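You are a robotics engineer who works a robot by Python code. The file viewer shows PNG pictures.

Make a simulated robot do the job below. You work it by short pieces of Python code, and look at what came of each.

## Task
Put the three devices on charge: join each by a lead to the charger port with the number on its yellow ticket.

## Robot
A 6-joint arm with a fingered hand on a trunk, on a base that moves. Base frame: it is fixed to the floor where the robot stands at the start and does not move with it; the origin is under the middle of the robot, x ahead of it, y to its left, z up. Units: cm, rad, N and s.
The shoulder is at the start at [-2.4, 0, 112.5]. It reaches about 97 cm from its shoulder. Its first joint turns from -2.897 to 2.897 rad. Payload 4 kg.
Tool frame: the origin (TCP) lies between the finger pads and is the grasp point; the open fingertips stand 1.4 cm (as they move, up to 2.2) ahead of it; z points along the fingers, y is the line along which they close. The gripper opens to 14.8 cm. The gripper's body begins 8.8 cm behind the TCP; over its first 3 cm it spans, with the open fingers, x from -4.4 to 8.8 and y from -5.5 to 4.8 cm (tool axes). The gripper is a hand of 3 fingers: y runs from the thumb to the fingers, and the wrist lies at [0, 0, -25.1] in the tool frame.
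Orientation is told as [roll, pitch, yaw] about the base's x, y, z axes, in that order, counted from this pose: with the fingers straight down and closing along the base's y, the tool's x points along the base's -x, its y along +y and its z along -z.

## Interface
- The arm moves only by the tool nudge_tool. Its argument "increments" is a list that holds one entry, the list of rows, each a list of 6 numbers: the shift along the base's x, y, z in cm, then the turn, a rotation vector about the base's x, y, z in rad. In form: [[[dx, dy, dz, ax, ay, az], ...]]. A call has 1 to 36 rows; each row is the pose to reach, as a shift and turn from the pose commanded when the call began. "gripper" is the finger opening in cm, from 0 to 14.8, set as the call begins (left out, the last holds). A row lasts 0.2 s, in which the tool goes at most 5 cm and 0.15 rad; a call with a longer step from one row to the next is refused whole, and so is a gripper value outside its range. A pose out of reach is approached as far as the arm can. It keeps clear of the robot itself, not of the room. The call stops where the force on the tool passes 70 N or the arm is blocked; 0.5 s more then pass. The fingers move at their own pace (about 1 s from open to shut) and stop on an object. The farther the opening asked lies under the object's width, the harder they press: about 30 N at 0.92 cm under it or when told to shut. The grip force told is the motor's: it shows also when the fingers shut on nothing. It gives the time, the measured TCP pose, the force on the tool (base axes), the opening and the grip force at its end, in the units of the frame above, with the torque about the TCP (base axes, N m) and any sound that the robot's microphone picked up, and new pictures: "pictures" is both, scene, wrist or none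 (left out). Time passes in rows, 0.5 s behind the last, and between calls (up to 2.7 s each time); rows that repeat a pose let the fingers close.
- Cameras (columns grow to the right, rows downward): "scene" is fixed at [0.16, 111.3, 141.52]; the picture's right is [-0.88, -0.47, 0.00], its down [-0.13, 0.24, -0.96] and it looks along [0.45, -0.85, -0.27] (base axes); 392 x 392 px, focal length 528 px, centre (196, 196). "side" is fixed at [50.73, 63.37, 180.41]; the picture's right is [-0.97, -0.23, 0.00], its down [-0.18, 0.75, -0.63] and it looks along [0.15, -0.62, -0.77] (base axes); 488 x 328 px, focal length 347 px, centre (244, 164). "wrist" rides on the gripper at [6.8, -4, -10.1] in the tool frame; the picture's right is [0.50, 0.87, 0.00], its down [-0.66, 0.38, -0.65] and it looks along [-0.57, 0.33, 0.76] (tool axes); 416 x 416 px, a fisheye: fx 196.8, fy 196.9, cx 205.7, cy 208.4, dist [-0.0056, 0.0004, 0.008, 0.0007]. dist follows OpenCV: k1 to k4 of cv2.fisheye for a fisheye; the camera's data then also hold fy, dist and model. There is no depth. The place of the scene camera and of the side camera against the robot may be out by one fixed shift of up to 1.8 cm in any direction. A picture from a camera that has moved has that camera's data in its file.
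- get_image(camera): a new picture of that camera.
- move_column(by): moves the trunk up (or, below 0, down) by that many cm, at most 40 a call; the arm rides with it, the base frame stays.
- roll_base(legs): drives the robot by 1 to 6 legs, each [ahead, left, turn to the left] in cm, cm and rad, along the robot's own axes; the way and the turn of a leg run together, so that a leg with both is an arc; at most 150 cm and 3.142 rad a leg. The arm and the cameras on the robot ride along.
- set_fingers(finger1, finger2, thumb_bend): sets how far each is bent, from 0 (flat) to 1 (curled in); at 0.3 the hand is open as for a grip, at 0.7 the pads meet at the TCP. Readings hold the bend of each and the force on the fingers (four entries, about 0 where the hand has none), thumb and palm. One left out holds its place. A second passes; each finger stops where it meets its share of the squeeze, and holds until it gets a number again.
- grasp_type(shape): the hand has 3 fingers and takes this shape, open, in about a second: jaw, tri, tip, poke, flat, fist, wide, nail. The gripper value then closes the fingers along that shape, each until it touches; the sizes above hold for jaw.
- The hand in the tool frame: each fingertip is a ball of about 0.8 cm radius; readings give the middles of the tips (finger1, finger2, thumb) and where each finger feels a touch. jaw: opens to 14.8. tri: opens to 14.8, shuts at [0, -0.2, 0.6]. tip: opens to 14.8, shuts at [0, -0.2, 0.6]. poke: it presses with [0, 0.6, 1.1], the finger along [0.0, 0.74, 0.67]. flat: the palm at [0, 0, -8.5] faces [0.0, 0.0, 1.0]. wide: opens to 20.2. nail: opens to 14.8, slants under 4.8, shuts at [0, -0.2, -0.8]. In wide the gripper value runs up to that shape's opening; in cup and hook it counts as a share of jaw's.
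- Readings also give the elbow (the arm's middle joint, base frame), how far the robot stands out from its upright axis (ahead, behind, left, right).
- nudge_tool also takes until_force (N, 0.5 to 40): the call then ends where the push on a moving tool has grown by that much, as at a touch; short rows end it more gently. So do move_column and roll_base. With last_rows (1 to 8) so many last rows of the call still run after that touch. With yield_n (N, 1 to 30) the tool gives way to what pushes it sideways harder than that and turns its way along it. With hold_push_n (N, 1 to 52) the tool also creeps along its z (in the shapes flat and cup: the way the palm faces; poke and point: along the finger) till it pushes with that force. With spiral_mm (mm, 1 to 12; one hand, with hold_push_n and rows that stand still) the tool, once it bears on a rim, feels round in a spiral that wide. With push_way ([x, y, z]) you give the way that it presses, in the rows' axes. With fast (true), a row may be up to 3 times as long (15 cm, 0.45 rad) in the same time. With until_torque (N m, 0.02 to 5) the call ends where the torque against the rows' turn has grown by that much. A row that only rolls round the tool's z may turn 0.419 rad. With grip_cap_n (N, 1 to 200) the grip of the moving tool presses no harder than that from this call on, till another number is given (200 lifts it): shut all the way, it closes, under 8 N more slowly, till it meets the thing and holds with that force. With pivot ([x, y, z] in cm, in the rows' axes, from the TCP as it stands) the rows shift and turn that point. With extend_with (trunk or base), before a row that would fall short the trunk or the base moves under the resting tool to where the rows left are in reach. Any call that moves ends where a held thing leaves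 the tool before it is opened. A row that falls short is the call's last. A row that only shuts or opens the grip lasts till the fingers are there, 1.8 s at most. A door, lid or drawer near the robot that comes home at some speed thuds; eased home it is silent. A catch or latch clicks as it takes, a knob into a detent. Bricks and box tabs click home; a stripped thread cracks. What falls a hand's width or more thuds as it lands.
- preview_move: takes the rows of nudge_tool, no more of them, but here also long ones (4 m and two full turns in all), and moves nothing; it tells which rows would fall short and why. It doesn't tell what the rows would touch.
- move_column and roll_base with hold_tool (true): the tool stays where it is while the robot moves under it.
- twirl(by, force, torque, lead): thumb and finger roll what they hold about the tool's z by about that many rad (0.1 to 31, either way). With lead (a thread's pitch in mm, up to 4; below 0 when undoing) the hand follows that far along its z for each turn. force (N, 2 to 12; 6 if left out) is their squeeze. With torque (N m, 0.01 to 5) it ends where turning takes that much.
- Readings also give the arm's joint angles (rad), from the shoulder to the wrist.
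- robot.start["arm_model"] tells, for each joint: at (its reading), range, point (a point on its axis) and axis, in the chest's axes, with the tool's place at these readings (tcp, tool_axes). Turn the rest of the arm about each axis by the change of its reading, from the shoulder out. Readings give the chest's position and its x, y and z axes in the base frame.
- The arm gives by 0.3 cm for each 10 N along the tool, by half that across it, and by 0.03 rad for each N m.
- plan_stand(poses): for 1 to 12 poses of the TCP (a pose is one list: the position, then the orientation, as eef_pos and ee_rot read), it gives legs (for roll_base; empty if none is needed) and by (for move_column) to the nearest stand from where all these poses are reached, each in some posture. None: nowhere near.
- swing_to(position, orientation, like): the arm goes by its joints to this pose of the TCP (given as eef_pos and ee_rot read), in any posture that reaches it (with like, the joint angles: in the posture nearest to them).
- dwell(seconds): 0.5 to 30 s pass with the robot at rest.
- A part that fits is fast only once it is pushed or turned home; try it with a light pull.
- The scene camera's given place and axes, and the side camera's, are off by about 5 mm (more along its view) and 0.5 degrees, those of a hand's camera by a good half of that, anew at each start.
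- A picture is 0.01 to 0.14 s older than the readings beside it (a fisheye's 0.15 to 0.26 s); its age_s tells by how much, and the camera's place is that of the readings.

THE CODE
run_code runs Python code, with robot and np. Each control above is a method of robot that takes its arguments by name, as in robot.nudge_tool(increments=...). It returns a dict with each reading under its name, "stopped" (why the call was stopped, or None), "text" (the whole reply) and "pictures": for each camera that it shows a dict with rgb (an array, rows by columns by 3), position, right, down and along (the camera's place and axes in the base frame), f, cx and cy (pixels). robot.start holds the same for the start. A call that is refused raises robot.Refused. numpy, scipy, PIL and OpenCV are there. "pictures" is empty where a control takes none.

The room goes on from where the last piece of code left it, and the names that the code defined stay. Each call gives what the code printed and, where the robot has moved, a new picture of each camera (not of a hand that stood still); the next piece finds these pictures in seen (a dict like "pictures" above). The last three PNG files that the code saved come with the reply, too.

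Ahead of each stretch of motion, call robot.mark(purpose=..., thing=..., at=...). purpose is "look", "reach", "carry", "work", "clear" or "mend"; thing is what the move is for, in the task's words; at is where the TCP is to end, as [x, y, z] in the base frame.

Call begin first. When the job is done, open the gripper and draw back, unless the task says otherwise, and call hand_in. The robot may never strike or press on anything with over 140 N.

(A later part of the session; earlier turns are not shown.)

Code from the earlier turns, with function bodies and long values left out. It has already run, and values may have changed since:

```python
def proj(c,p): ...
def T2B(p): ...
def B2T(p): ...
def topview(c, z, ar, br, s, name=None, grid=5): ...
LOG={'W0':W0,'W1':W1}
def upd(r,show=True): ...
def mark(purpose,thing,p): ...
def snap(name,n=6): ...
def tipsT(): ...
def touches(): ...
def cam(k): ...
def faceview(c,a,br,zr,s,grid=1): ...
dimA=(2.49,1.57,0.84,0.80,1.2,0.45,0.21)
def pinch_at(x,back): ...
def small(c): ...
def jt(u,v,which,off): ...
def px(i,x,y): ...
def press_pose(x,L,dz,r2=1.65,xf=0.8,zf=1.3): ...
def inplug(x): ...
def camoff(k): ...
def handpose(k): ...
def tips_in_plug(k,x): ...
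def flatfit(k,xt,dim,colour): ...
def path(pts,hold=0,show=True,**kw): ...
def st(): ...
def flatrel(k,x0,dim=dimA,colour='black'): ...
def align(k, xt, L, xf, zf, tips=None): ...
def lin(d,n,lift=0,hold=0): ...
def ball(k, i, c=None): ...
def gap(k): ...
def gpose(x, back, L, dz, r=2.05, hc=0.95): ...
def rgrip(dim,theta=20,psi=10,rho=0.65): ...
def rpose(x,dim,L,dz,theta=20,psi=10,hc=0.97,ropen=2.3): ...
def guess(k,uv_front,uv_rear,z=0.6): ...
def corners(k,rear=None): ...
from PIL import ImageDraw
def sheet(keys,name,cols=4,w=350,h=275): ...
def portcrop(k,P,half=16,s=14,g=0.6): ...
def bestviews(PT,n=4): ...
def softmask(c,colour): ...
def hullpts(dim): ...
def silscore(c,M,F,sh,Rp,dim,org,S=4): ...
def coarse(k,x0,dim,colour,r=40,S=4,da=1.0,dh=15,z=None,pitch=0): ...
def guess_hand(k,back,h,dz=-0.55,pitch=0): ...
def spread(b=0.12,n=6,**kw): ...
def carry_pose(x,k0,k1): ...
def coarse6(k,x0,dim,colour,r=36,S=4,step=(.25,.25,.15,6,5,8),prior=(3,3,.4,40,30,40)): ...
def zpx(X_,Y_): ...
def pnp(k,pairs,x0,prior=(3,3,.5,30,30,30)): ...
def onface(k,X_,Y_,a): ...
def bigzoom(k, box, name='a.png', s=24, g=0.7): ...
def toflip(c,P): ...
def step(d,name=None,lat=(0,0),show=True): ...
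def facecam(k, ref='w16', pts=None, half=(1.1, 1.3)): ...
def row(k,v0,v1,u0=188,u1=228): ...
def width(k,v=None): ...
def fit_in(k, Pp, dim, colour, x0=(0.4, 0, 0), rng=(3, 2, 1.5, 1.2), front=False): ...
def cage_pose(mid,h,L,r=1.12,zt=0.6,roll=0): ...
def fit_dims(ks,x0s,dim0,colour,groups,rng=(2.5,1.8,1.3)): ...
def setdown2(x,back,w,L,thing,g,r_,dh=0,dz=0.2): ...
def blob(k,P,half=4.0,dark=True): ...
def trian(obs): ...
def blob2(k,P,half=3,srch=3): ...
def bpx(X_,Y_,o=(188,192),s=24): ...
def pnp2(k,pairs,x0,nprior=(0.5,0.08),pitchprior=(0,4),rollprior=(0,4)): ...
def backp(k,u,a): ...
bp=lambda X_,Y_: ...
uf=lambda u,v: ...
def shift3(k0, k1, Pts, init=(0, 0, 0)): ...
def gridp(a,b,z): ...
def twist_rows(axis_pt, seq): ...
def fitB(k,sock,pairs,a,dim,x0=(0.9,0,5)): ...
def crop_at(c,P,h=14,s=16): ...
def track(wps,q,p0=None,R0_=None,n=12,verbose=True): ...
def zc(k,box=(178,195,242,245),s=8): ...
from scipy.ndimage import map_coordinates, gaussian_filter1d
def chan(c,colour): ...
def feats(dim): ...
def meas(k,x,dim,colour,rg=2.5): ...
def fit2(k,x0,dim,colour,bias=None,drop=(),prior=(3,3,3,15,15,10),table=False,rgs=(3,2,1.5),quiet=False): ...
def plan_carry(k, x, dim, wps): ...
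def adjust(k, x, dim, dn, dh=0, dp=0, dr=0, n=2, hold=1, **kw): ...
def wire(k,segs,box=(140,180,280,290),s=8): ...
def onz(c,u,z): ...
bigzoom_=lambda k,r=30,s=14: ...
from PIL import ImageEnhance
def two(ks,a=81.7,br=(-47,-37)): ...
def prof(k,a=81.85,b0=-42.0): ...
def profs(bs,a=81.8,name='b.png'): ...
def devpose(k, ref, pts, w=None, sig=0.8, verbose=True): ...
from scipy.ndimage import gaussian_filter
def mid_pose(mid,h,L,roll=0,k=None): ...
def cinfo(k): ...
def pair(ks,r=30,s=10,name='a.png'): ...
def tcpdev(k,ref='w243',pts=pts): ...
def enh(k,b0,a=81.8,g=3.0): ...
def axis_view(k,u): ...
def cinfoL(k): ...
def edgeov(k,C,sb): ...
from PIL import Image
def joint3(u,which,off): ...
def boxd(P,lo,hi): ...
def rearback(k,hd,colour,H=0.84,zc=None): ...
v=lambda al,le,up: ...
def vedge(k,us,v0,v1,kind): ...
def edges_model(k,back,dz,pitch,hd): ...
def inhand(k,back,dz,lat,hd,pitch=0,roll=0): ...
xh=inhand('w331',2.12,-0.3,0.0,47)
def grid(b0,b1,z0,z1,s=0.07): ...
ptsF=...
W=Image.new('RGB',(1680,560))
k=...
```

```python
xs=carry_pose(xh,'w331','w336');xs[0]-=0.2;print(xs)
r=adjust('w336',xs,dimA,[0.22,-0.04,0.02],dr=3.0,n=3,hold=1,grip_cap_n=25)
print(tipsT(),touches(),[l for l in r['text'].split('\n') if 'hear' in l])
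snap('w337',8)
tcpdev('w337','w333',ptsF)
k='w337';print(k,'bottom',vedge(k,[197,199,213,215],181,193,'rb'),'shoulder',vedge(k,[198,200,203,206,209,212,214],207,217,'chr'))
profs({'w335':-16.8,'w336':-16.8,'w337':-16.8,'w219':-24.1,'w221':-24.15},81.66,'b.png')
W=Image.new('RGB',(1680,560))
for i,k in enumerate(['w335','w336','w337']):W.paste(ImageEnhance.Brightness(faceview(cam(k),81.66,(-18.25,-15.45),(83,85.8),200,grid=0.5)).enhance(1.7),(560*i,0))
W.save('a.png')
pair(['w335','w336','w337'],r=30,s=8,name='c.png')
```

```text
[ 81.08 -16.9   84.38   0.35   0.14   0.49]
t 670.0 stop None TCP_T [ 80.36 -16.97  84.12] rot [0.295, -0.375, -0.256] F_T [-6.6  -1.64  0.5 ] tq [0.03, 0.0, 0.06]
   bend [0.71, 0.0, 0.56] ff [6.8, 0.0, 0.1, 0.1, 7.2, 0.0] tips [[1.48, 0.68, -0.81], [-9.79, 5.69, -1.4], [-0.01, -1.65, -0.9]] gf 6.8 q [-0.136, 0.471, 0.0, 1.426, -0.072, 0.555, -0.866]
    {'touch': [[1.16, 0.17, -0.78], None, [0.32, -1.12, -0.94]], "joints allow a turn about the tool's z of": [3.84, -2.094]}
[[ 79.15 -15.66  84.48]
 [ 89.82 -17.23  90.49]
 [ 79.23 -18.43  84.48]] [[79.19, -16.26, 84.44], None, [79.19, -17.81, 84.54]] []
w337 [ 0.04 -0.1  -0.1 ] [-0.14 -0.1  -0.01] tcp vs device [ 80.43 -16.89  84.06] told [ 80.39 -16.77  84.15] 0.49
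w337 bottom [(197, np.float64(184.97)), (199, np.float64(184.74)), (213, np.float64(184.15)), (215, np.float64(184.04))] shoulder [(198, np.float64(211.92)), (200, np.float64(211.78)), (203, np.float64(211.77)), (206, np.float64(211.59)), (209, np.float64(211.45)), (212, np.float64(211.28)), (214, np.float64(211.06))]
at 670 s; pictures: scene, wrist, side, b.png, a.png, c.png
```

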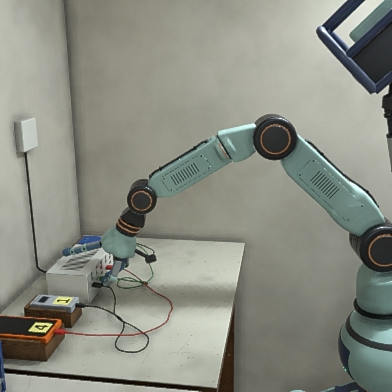

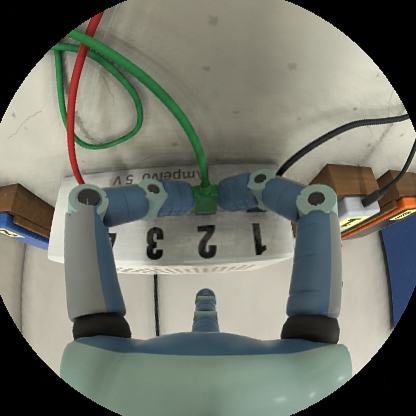

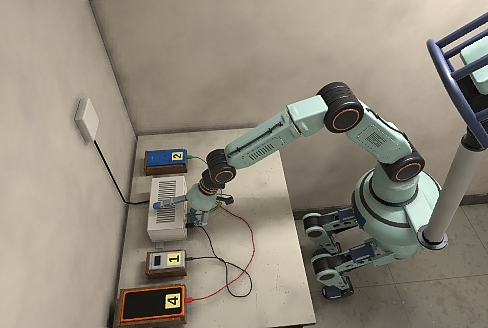

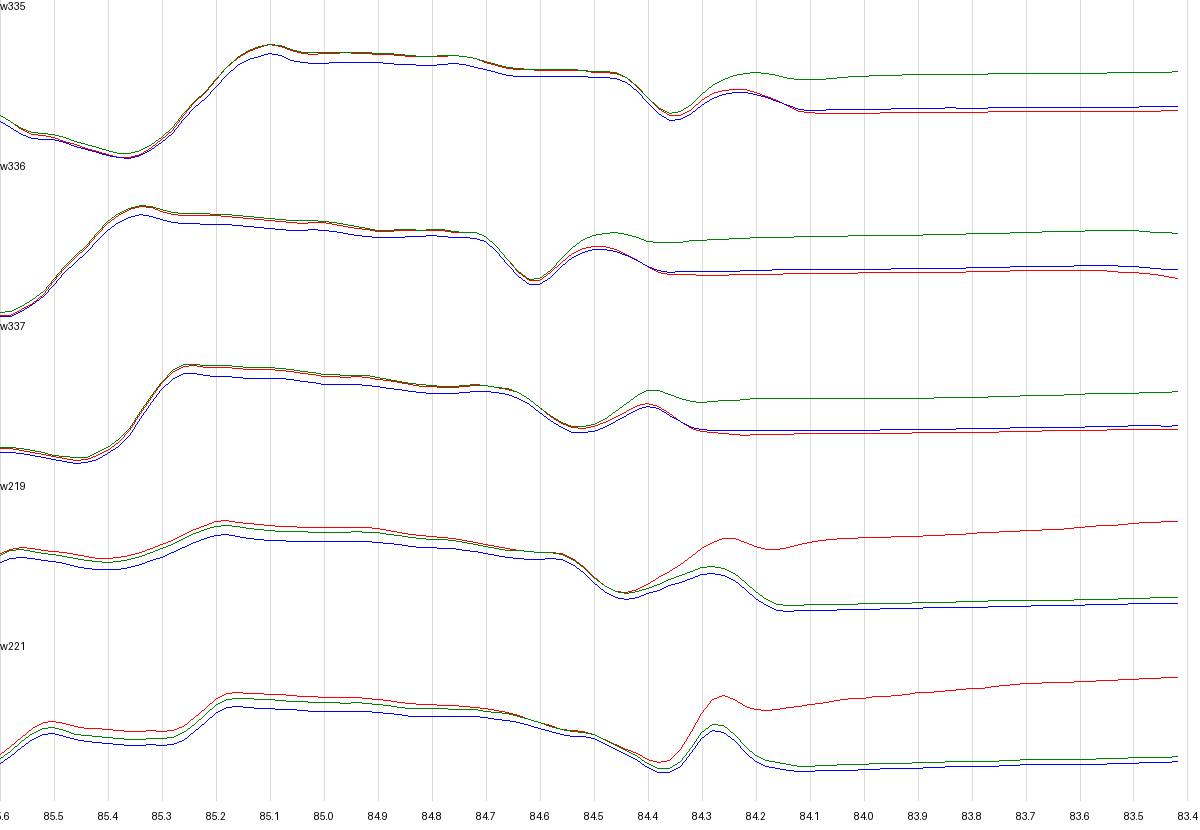

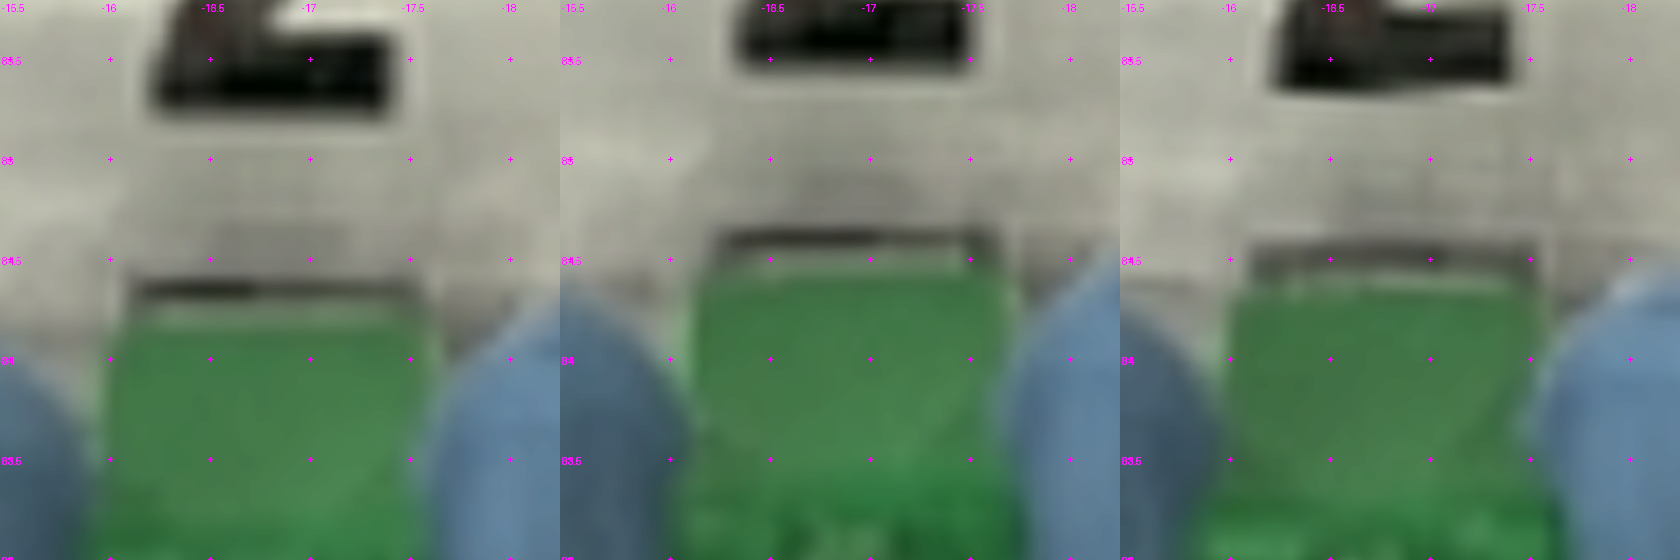

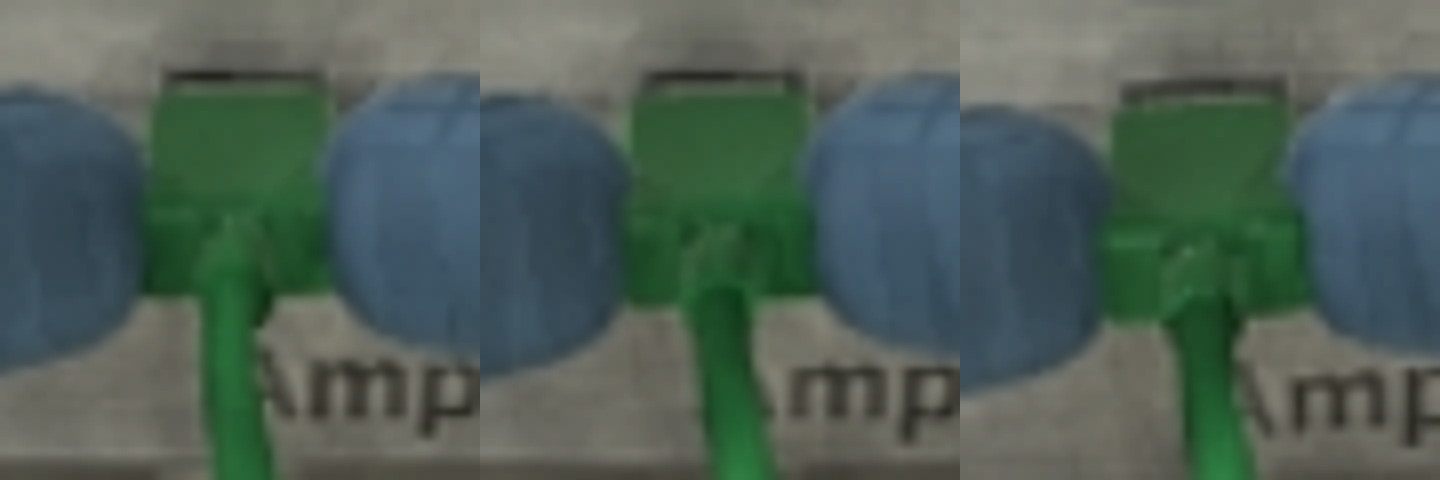

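```python
def zprof(k,b0,b1,z0=83.6,z1=85.9):
    Z=np.arange(z1,z0,-0.01);B=np.linspace(b0,b1,15);ZZ,BB=np.meshgrid(Z,B,indexing='ij')
    c=cam(k);U=proj(c,T2B(np.stack([np.full(ZZ.size,81.66),BB.ravel(),ZZ.ravel()],1)))
    im=c['rgb'].astype(float)
    return Z,np.stack([map_coordinates(im[...,i],[U[:,1],U[:,0]],order=3) for i in range(3)],1).reshape(len(Z),len(B),3).mean(1)
def half(Z,y,za,zb):
    m=(Z<=za)&(Z>=zb);z=Z[m];v=y[m];lo,hi=v[:8].mean(),v[-8:].mean();f=(v-lo)/(hi-lo);return za-np.sum(1-np.clip(f,-.2,1.2))*0.01
def depth(k,col,b0,bn):
    Z,P=zprof(k,bn-0.12,bn+0.12);L=P.mean(1);g=np.gradient(L);m=(Z<85.6)&(Z>85.05);zn=Z[m][np.argmax(g[m])]
    zn=half(Z,L,zn+0.2,zn-0.2)
    Z,P=zprof(k,b0-0.4,b0+0.4);i=0 if col=='red' else 1;C=P[:,i]-(P.sum(1)-P[:,i])/2
    g=np.gradient(gaussian_filter(C,4));m=(Z<84.8)&(Z>83.7);zs=Z[m][np.argmax(g[m])];zs=half(Z,C,zs+0.25,zs-0.25)
    o=B2T(cam(k)['position']);s=(o[2]-84.6)/(81.66-o[0])
    print(k,'numeral %.2f shoulder %.2f diff %.3f slope %.3f cam'%(zn,zs,zn-zs,s),o.round(2));return zn-zs,s
for k,b0,bn in [('w216',-23.85,-24.4),('w217',-24.05,-24.36),('w218',-24.1,-24.35),('w219',-24.15,-24.4),('w221',-24.1,-24.38),('w222',-24.1,-24.35),('w223',-24.1,-24.35),('w224',-24.1,-24.35),('w226',-24.05,-24.3),('w227',-24.1,-24.35),('w228',-24.1,-24.35),('w229',-24.1,-24.35),('w232',-24.1,-24.35)]:depth(k,'red',b0,bn)
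for k in ['w332','w333','w334','w335','w336','w337']:depth(k,'green',-16.83,-17.1)
W=Image.new('RGB',(1600,1000))
for i,(k,b0) in enumerate([('w218',-24.1),('w222',-24.1),('w223',-24.1),('w228',-24.1),('w232',-24.1),('w333',-16.85),('w336',-16.85),('w337',-16.85)]):
    im=ImageEnhance.Brightness(faceview(cam(k),81.66,(b0-1.6,b0+1.6),(81.9,85.9),125,grid=0.5)).enhance(1.5);ImageDraw.Draw(im).text((180,480),k,fill='white');W.paste(im,(400*(i%4),500*(i//4)))
W.save('a.png')
```

```text
w216 numeral 85.29 shoulder 83.94 diff 1.343 slope 0.376 cam [ 68.4  -24.66  89.58]
w217 numeral 85.30 shoulder 84.13 diff 1.172 slope 0.386 cam [ 69.05 -24.85  89.46]
w218 numeral 85.34 shoulder 84.24 diff 1.102 slope 0.406 cam [ 69.37 -24.89  89.59]
w219 numeral 85.29 shoulder 84.26 diff 1.029 slope 0.419 cam [ 69.58 -24.96  89.66]
w221 numeral 85.24 shoulder 84.25 diff 0.989 slope 0.449 cam [ 70.07 -24.35  89.8 ]
w222 numeral 85.34 shoulder 84.35 diff 0.998 slope 0.466 cam [ 70.37 -24.32  89.86]
w223 numeral 85.32 shoulder 84.44 diff 0.881 slope 0.329 cam [ 65.61 -24.25  89.88]
w224 numeral 85.27 shoulder 84.37 diff 0.902 slope 0.347 cam [ 66.49 -24.27  89.86]
w226 numeral 85.28 shoulder 84.43 diff 0.847 slope 0.342 cam [ 66.4  -23.97  89.82]
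w227 numeral 85.26 shoulder 84.46 diff 0.791 slope 0.336 cam [ 66.75 -24.13  89.61]
w228 numeral 85.25 shoulder 84.46 diff 0.785 slope 0.339 cam [ 66.94 -24.16  89.59]
w229 numeral 85.40 shoulder 84.61 diff 0.798 slope 0.422 cam [ 68.6  -24.01  90.11]
w232 numeral 85.25 shoulder 84.49 diff 0.754 slope 0.424 cam [ 68.43 -24.09  90.2 ]
w332 numeral 85.35 shoulder 83.89 diff 1.461 slope 0.312 cam [ 66.93 -16.91  89.2 ]
w333 numeral 85.27 shoulder 84.18 diff 1.094 slope 0.330 cam [ 67.85 -17.02  89.15]
w334 numeral 85.35 shoulder 84.33 diff 1.019 slope 0.349 cam [ 68.3  -16.95  89.26]
w335 numeral 85.23 shoulder 84.22 diff 1.018 slope 0.337 cam [ 68.14 -16.91  89.15]
w336 numeral 85.47 shoulder 84.46 diff 1.009 slope 0.361 cam [ 68.56 -17.04  89.33]
w337 numeral 85.37 shoulder 84.38 diff 0.996 slope 0.357 cam [ 68.74 -17.13  89.21]
at 670 s; pictures: a.png
```

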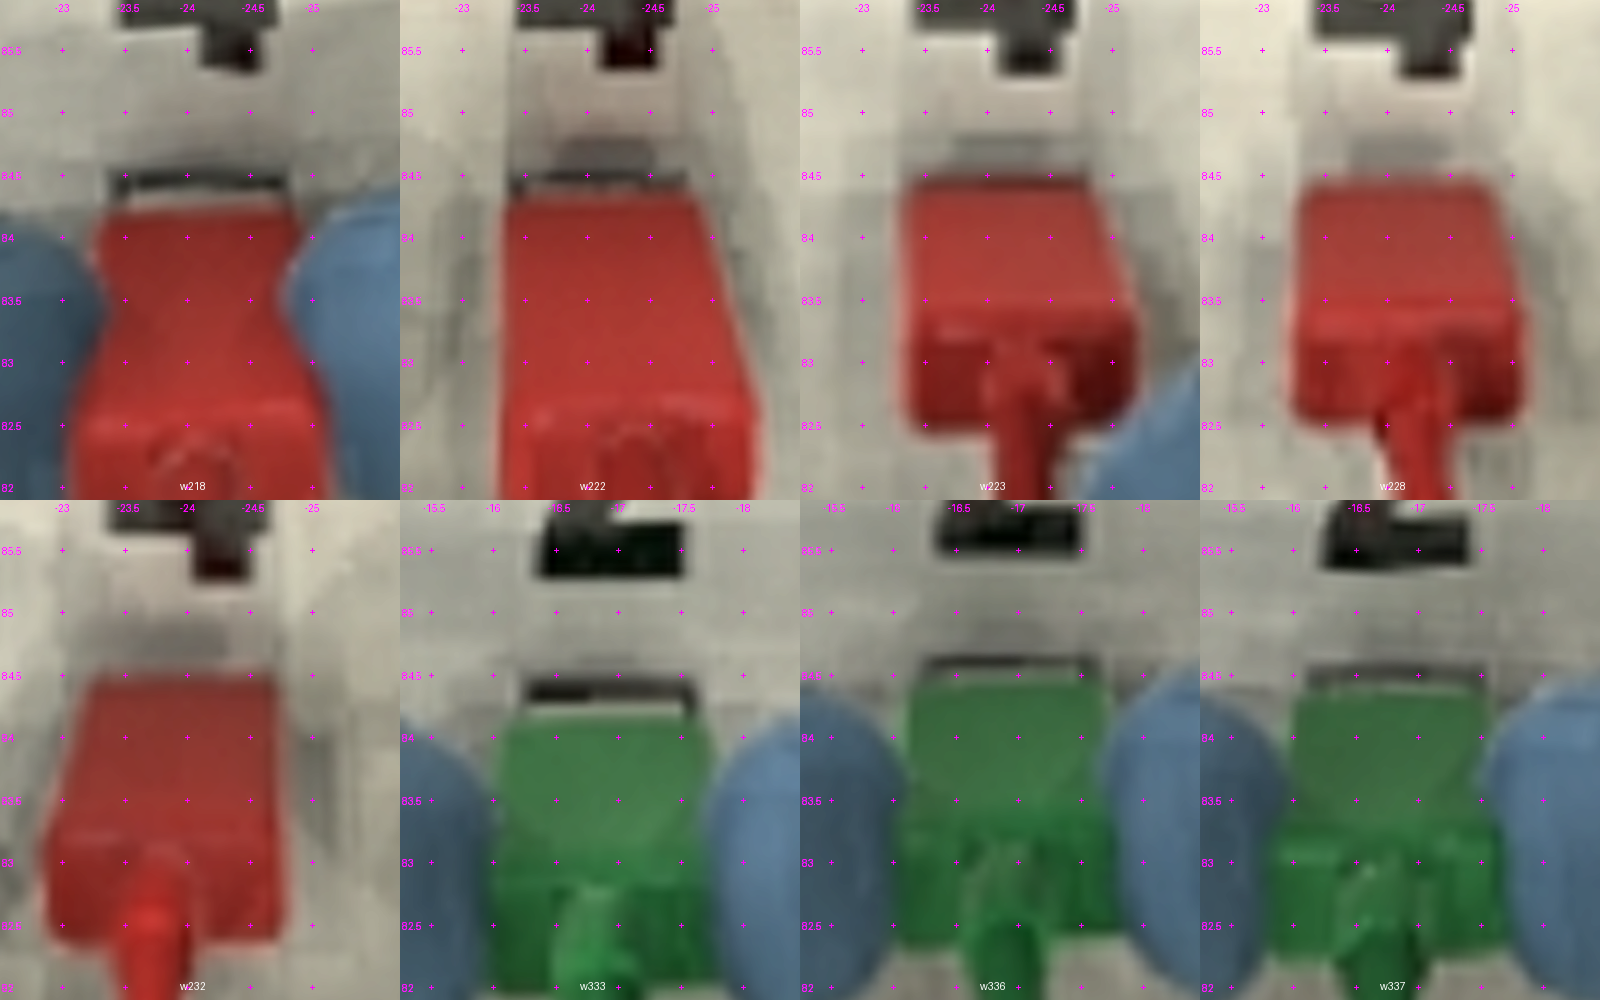

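```python
r=path([[-0.3,0.02,0],[-0.5,0.04,0]],hold=4)
print(B2T(r['mean force']),tipsT(),touches())
snap('w338',8)
tcpdev('w338','w333',ptsF);depth('w338','green',-16.83,-17.1)
k='w338';print(k,'bottom',vedge(k,[197,199,213,215],181,193,'rb'),'shoulder',vedge(k,[198,200,203,206,209,212,214],207,217,'chr'))
W=Image.new('RGB',(1680,560))
for i,k in enumerate(['w335','w337','w338']):W.paste(ImageEnhance.Brightness(faceview(cam(k),81.66,(-18.25,-15.45),(83,85.8),200,grid=0.5)).enhance(1.7),(560*i,0))
W.save('a.png')
pair(['w335','w337','w338'],r=30,s=8,name='c.png')
```

```text
t 671.2 stop None TCP_T [ 80.33 -16.87  84.03] rot [0.295, -0.376, -0.258] F_T [ 0.8  -1.65  0.7 ] tq [-0.01, 0.0, 0.04]
   bend [0.71, 0.0, 0.56] ff [6.9, 0.0, 0.1, 0.0, 6.1, 0.1] tips [[1.37, 0.79, -0.77], [-9.79, 5.69, -1.4], [0.05, -1.5, -0.95]] gf 6.5 q [-0.138, 0.464, 0.0, 1.442, -0.075, 0.543, -0.86]
    {'mean force': [0.9, -0.48, 0.01], 'touch': [[1.14, 0.27, -0.69], None, [0.26, -1.15, -0.87]], "joints allow a turn about the tool's z of": [3.84, -2.094]}
[ 0.69 -0.75  0.01] [[ 79.27 -15.52  84.43]
 [ 89.79 -17.15  90.41]
 [ 79.2  -18.17  84.45]] [[79.26, -16.08, 84.3], None, [79.23, -17.76, 84.4]]
w338 [ 0.19 -0.04  0.05] [-0.14 -0.08  0.03] tcp vs device [ 80.26 -16.91  84.02] told [ 80.07 -16.86  83.97] 0.49
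w338 numeral 85.19 shoulder 84.18 diff 1.015 slope 0.335 cam [ 68.43 -17.19  89.03]
w338 bottom [(197, np.float64(187.26)), (199, np.float64(187.27)), (213, np.float64(186.01)), (215, np.float64(185.96))] shoulder [(198, np.float64(213.22)), (200, np.float64(213.19)), (203, np.float64(213.09)), (206, np.float64(212.98)), (209, np.float64(212.95)), (212, np.float64(212.92)), (214, np.float64(212.71))]
at 671 s; pictures: scene, wrist, side, a.png, c.png
```

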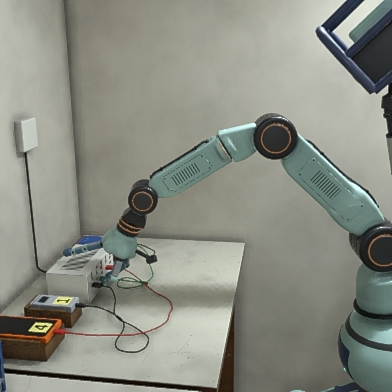

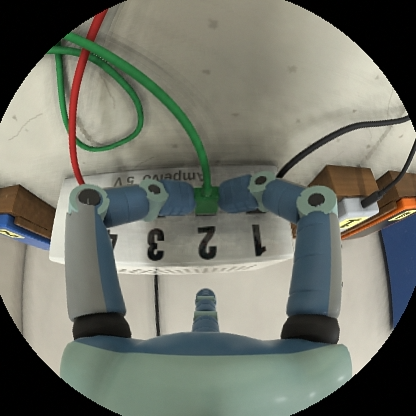

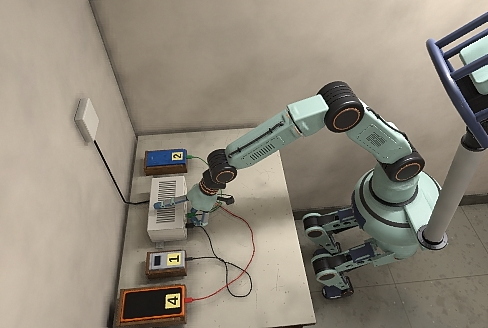

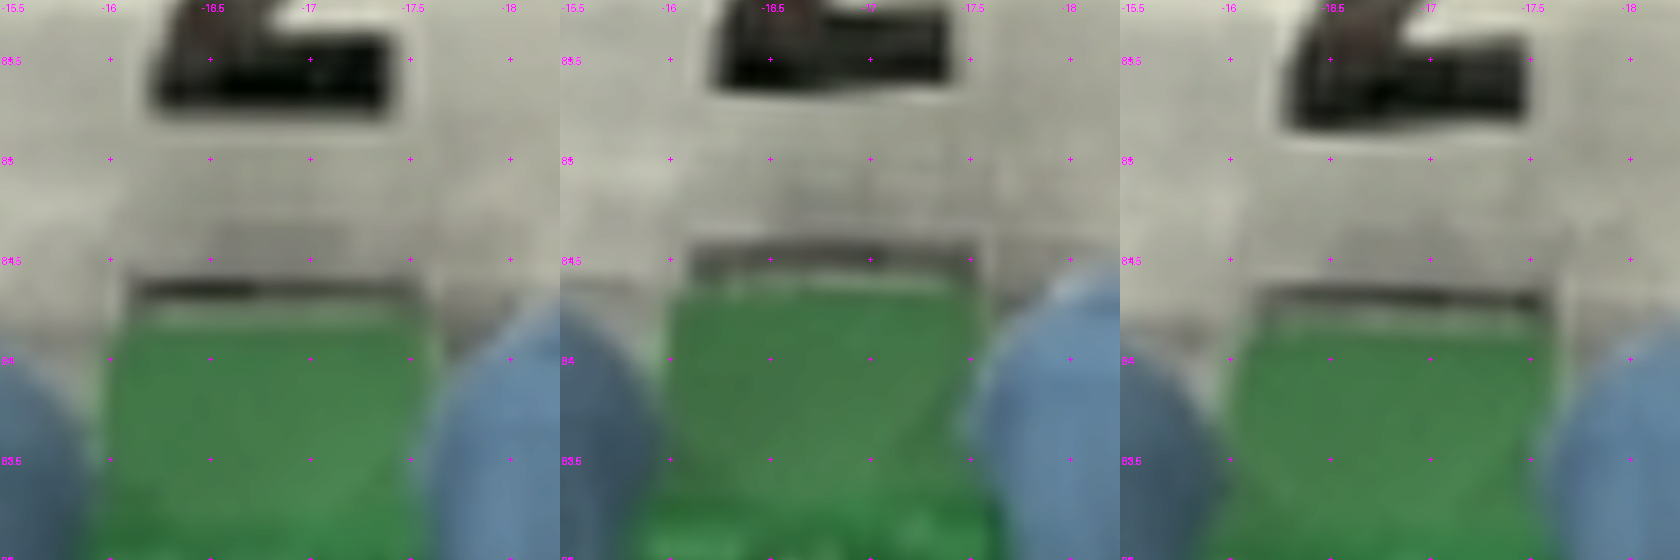

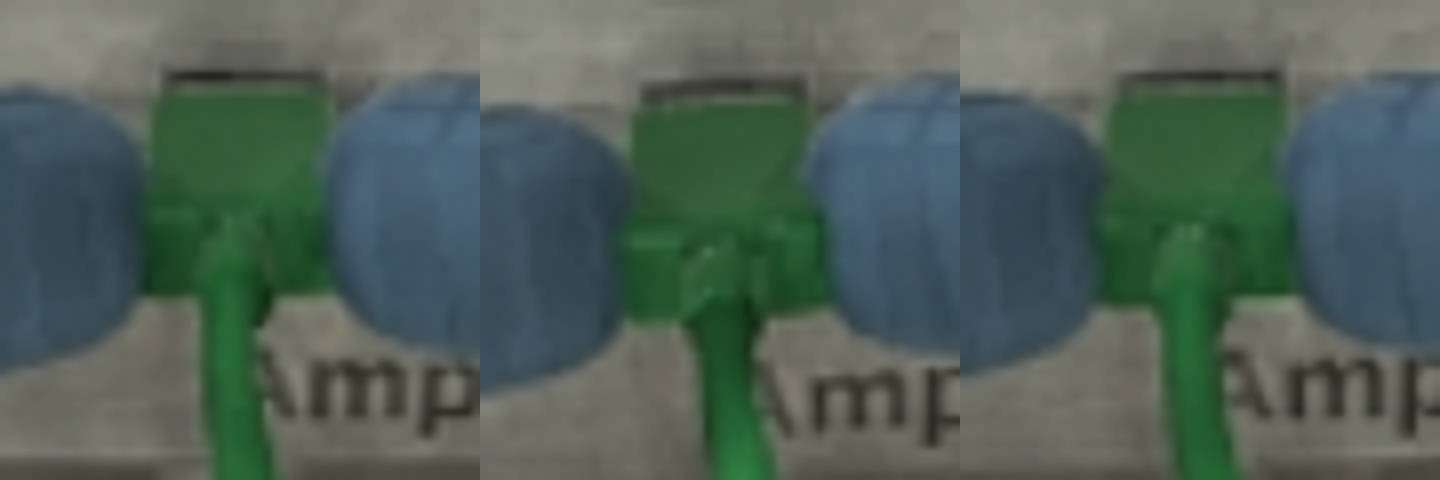

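```python
r=path([[0.35,0,0.03],[0.55,-0.03,0.08],[0.65,0.0,-0.03],[0.75,-0.02,0.05]],hold=3)
print(B2T(r['mean force']),tipsT(),touches(),[l for l in r['text'].split('\n') if 'hear' in l])
snap('w339',8)
tcpdev('w339','w333',ptsF);depth('w339','green',-16.83,-17.1)
k='w339';print(k,'bottom',vedge(k,[197,199,213,215],179,193,'rb'),'shoulder',vedge(k,[198,200,203,206,209,212,214],206,217,'chr'))
W=Image.new('RGB',(1680,560))
for i,k in enumerate(['w337','w338','w339']):W.paste(ImageEnhance.Brightness(faceview(cam(k),81.66,(-18.25,-15.45),(83,85.8),200,grid=0.5)).enhance(1.7),(560*i,0))
W.save('a.png')
pair(['w337','w338','w339'],r=30,s=8,name='c.png')
```

```text
t 672.7 stop None TCP_T [ 80.65 -16.99  84.09] rot [0.296, -0.374, -0.258] F_T [-7.73 -0.93  0.6 ] tq [0.06, 0.03, 0.08]
   bend [0.71, 0.0, 0.56] ff [8.3, 0.1, 0.0, 0.1, 6.1, 0.1] tips [[1.56, 0.6, -0.81], [-9.79, 5.69, -1.4], [-0.04, -1.61, -0.94]] gf 7.2 q [-0.134, 0.476, 0.0, 1.417, -0.066, 0.557, -0.871]
    {'mean force': [-6.94, -3.26, 1.03], 'touch': [[1.59, 0.43, -0.68], None, [0.29, -1.07, -0.87]], "joints allow a turn about the tool's z of": [3.84, -2.094]}
[-7.62 -0.82  1.03] [[ 79.34 -15.71  84.4 ]
 [ 90.11 -17.28  90.46]
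 [ 79.54 -18.43  84.5 ]] [[79.3, -15.84, 84.23], None, [79.56, -17.8, 84.47]] []
w339 [ 0.13  0.01 -0.03] [-0.03 -0.21 -0.19] tcp vs device [ 80.68 -16.96  84.12] told [ 80.53 -16.92  84.11] 0.5
w339 numeral 85.22 shoulder 84.29 diff 0.929 slope 0.358 cam [ 68.88 -17.28  89.17]
w339 bottom [(197, np.float64(184.8)), (199, np.float64(184.81)), (213, np.float64(183.22)), (215, np.float64(183.28))] shoulder [(198, np.float64(210.76)), (200, np.float64(210.79)), (203, np.float64(210.31)), (206, np.float64(210.23)), (209, np.float64(210.16)), (212, np.float64(209.83)), (214, np.float64(209.67))]
at 673 s; pictures: scene, wrist, side, a.png, c.png
```

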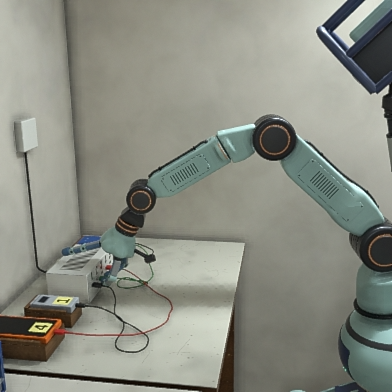

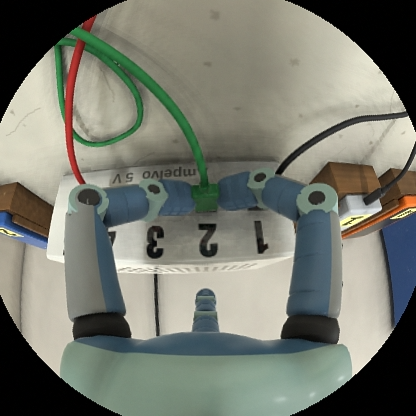

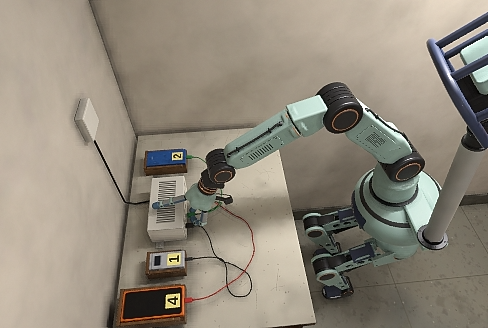

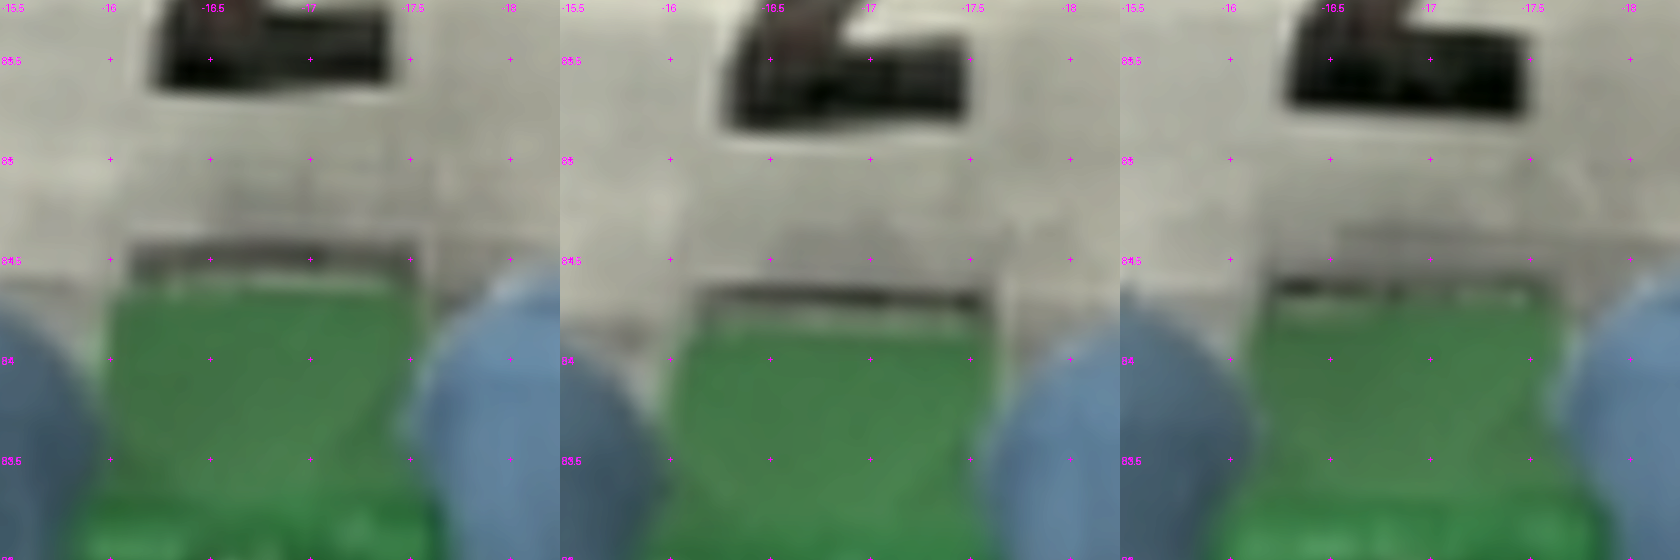

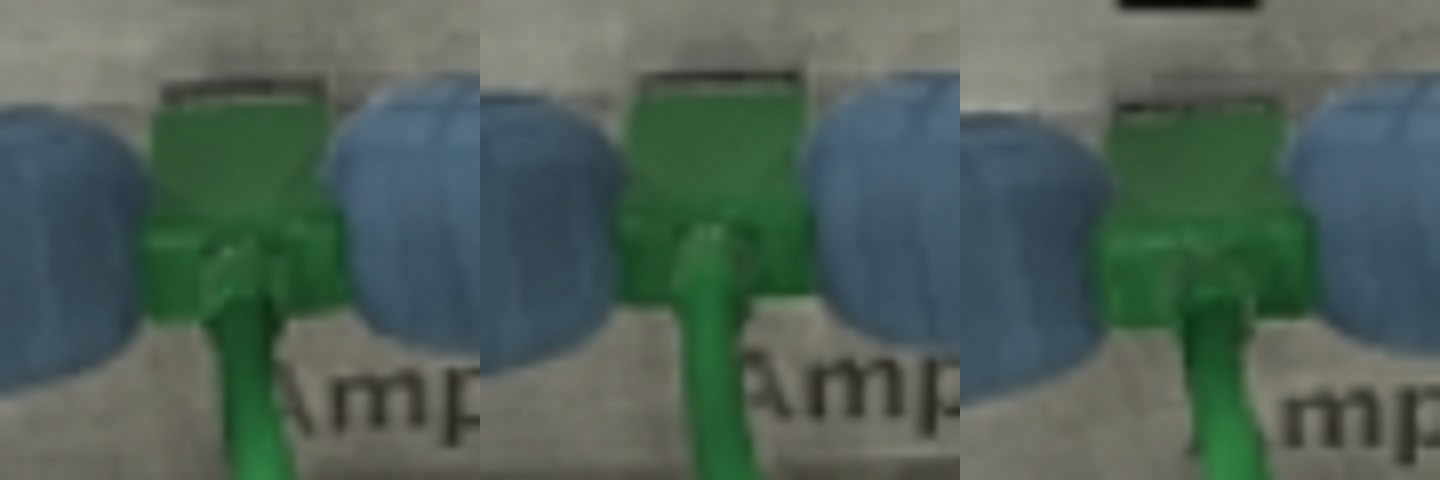

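```python
r=path([[-0.22,0.01,0.02],[-0.36,0.02,0.03]],hold=1)
print(tipsT(),touches())
r=upd(robot.set_fingers(finger1=0.56,thumb_bend=0.5));print(tipsT(),touches(),[l for l in r['text'].split('\n') if 'hear' in l])
snap('w340',8)
tcpdev('w340','w333',ptsF);depth('w340','green',-16.83,-17.1)
pair(['w339','w340','w222'],r=30,s=8,name='c.png')
Image.fromarray(LOG['w340']['rgb'][130:250,150:330]).resize((1260,840),Image.BICUBIC).rotate(180).save('a.png')
```

```text
t 673.4 stop None TCP_T [ 80.5  -17.04  84.15] rot [0.296, -0.377, -0.257] F_T [-1.79 -1.5  -0.2 ] tq [0.05, 0.01, 0.07]
   bend [0.71, 0.0, 0.56] ff [8.3, 0.1, 0.1, 0.0, 6.1, 0.0] tips [[1.52, 0.73, -0.72], [-9.79, 5.69, -1.4], [-0.05, -1.44, -0.89]] gf 6.9 q [-0.136, 0.471, 0.0, 1.429, -0.072, 0.552, -0.864]
    {'touch': [[1.33, 0.59, -0.63], None, [0.34, -1.11, -0.89]], "joints allow a turn about the tool's z of": [3.84, -2.094]}
[[ 79.32 -15.66  84.43]
 [ 89.95 -17.3   90.54]
 [ 79.49 -18.34  84.57]] [[79.44, -15.87, 84.38], None, [79.34, -17.85, 84.52]]
t 674.7 stop None TCP_T [ 80.45 -17.04  84.14] rot [0.297, -0.375, -0.254] F_T [-5.22 -5.92  1.9 ] tq [0.04, 0.01, 0.24]
   bend [0.57, 0.0, 0.5] ff [7.4, 0.0, 0.0, 0.0, 0.0, 0.1] tips [[3.13, 1.71, -0.27], [-9.79, 5.69, -1.4], [-0.01, -3.68, 0.31]] gf 3.7 q [-0.133, 0.468, 0.0, 1.431, -0.065, 0.553, -0.878]
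    {'mean force': [-0.32, -4.35, 0.7], 'touch': [[3.21, 2.57, -0.11], None, None]}
[[ 78.66 -13.98  83.7 ]
 [ 89.91 -17.29  90.52]
 [ 78.98 -20.18  82.87]] [[79.05, -13.2, 83.76], None, None] []
w340 [ 0.37 -0.1  -0.17] [ 0.11 -0.17 -0.17] tcp vs device [ 80.43 -17.11  84.19] told [ 80.04 -16.97  84.33] 0.73
w340 numeral 85.30 shoulder 84.36 diff 0.942 slope 0.363 cam [ 68.4  -17.4   89.41]
at 675 s; pictures: scene, wrist, side, c.png, a.png
```

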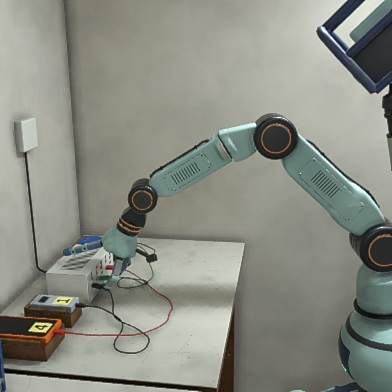

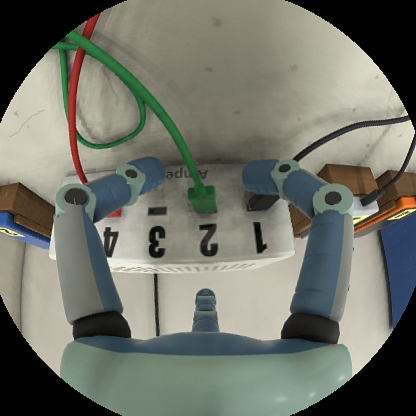

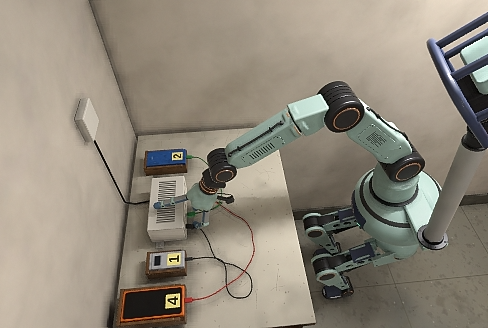

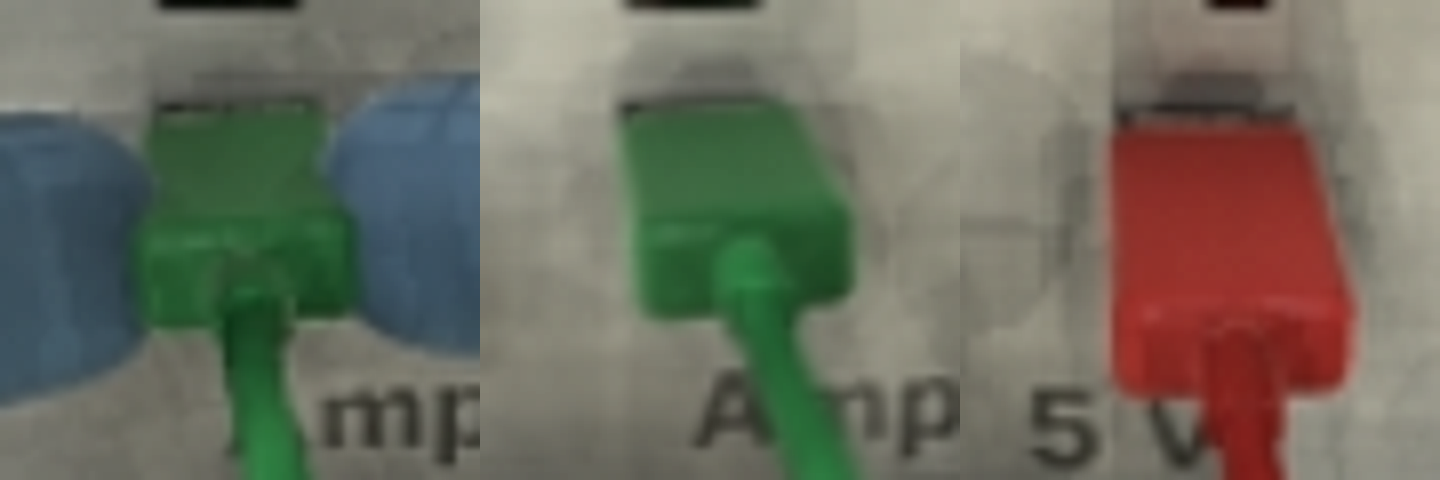

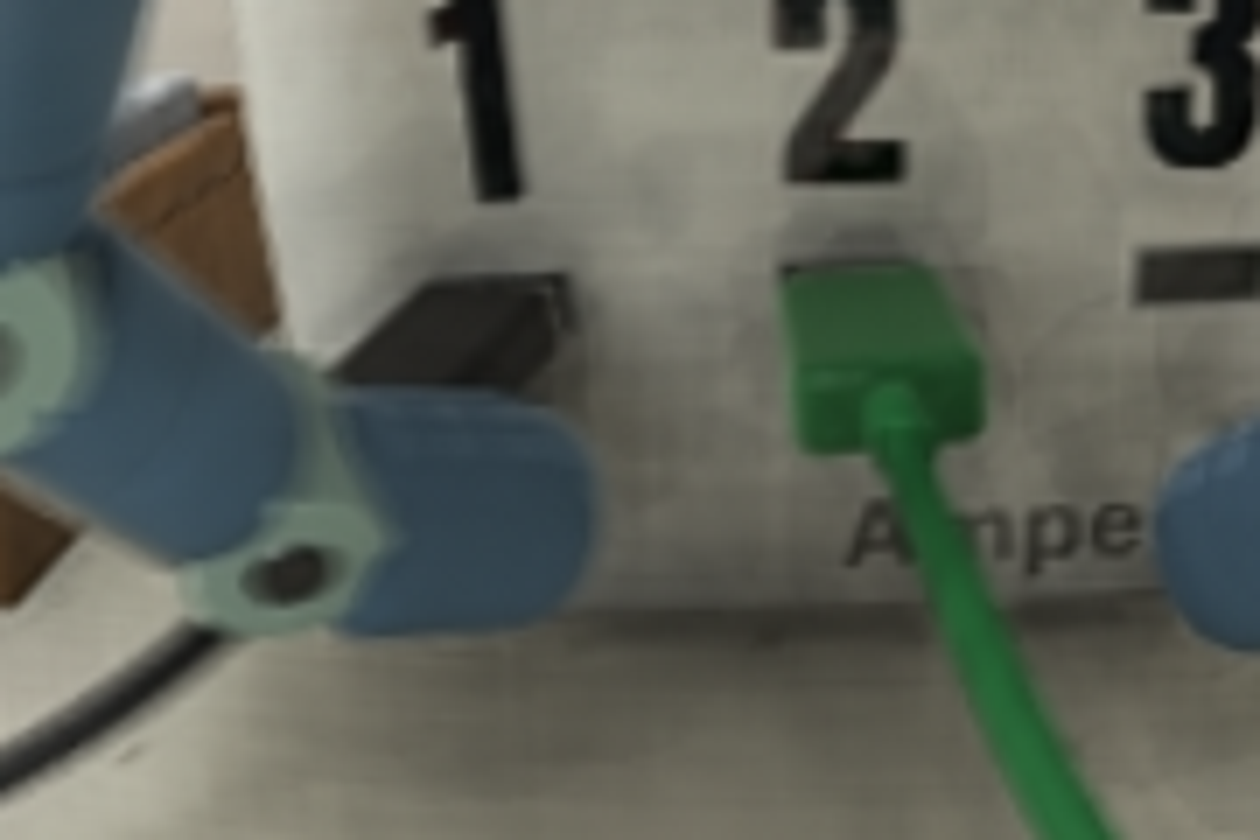

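```python
mark('mend','green lead, big plug: get behind it, clear of the black plug',T2B([77.9,-17.2,85.6]))
r=path([[-0.5,-0.3,-0.05],[-1.1,-0.4,0.15],[-1.8,-0.35,0.8,-0.025,0,0],[-2.5,-0.25,1.5,-0.052,0,0]],hold=1)
print(tipsT(),touches(),[l for l in r['text'].split('\n') if 'hear' in l])
snap('w341',8)
depth('w341','green',-16.83,-17.1)
Image.fromarray(LOG['w341']['rgb'][120:240,150:300]).resize((1200,960),Image.BICUBIC).rotate(180).save('a.png')
topview(cam('w341'),84.6,(74,84),(-22,-9),100,'b.png',grid=1)
```

```text
t 676.5 stop None TCP_T [ 78.02 -17.25  85.65] rot [0.254, -0.403, -0.239] F_T [1.24 0.84 0.4 ] tq [0.01, -0.01, 0.0]
   bend [0.56, 0.0, 0.44] ff [0.1, 0.0, 0.0, 0.0, 0.0, 0.1] tips [[2.88, 1.71, 0.53], [-9.79, 5.69, -1.4], [0.01, -4.4, 0.66]] gf 0.1 q [-0.155, 0.394, 0.0, 1.52, -0.173, 0.548, -0.789]
    {"joints allow a turn about the tool's z of": [3.665, -2.269]}
[[ 76.79 -14.33  84.44]
 [ 87.47 -17.19  92.05]
 [ 76.38 -21.06  84.04]] [] []
w341 numeral 85.23 shoulder 84.22 diff 1.009 slope 0.394 cam [ 66.29 -17.33  90.66]
at 676 s; pictures: scene, wrist, side, a.png, b.png
```

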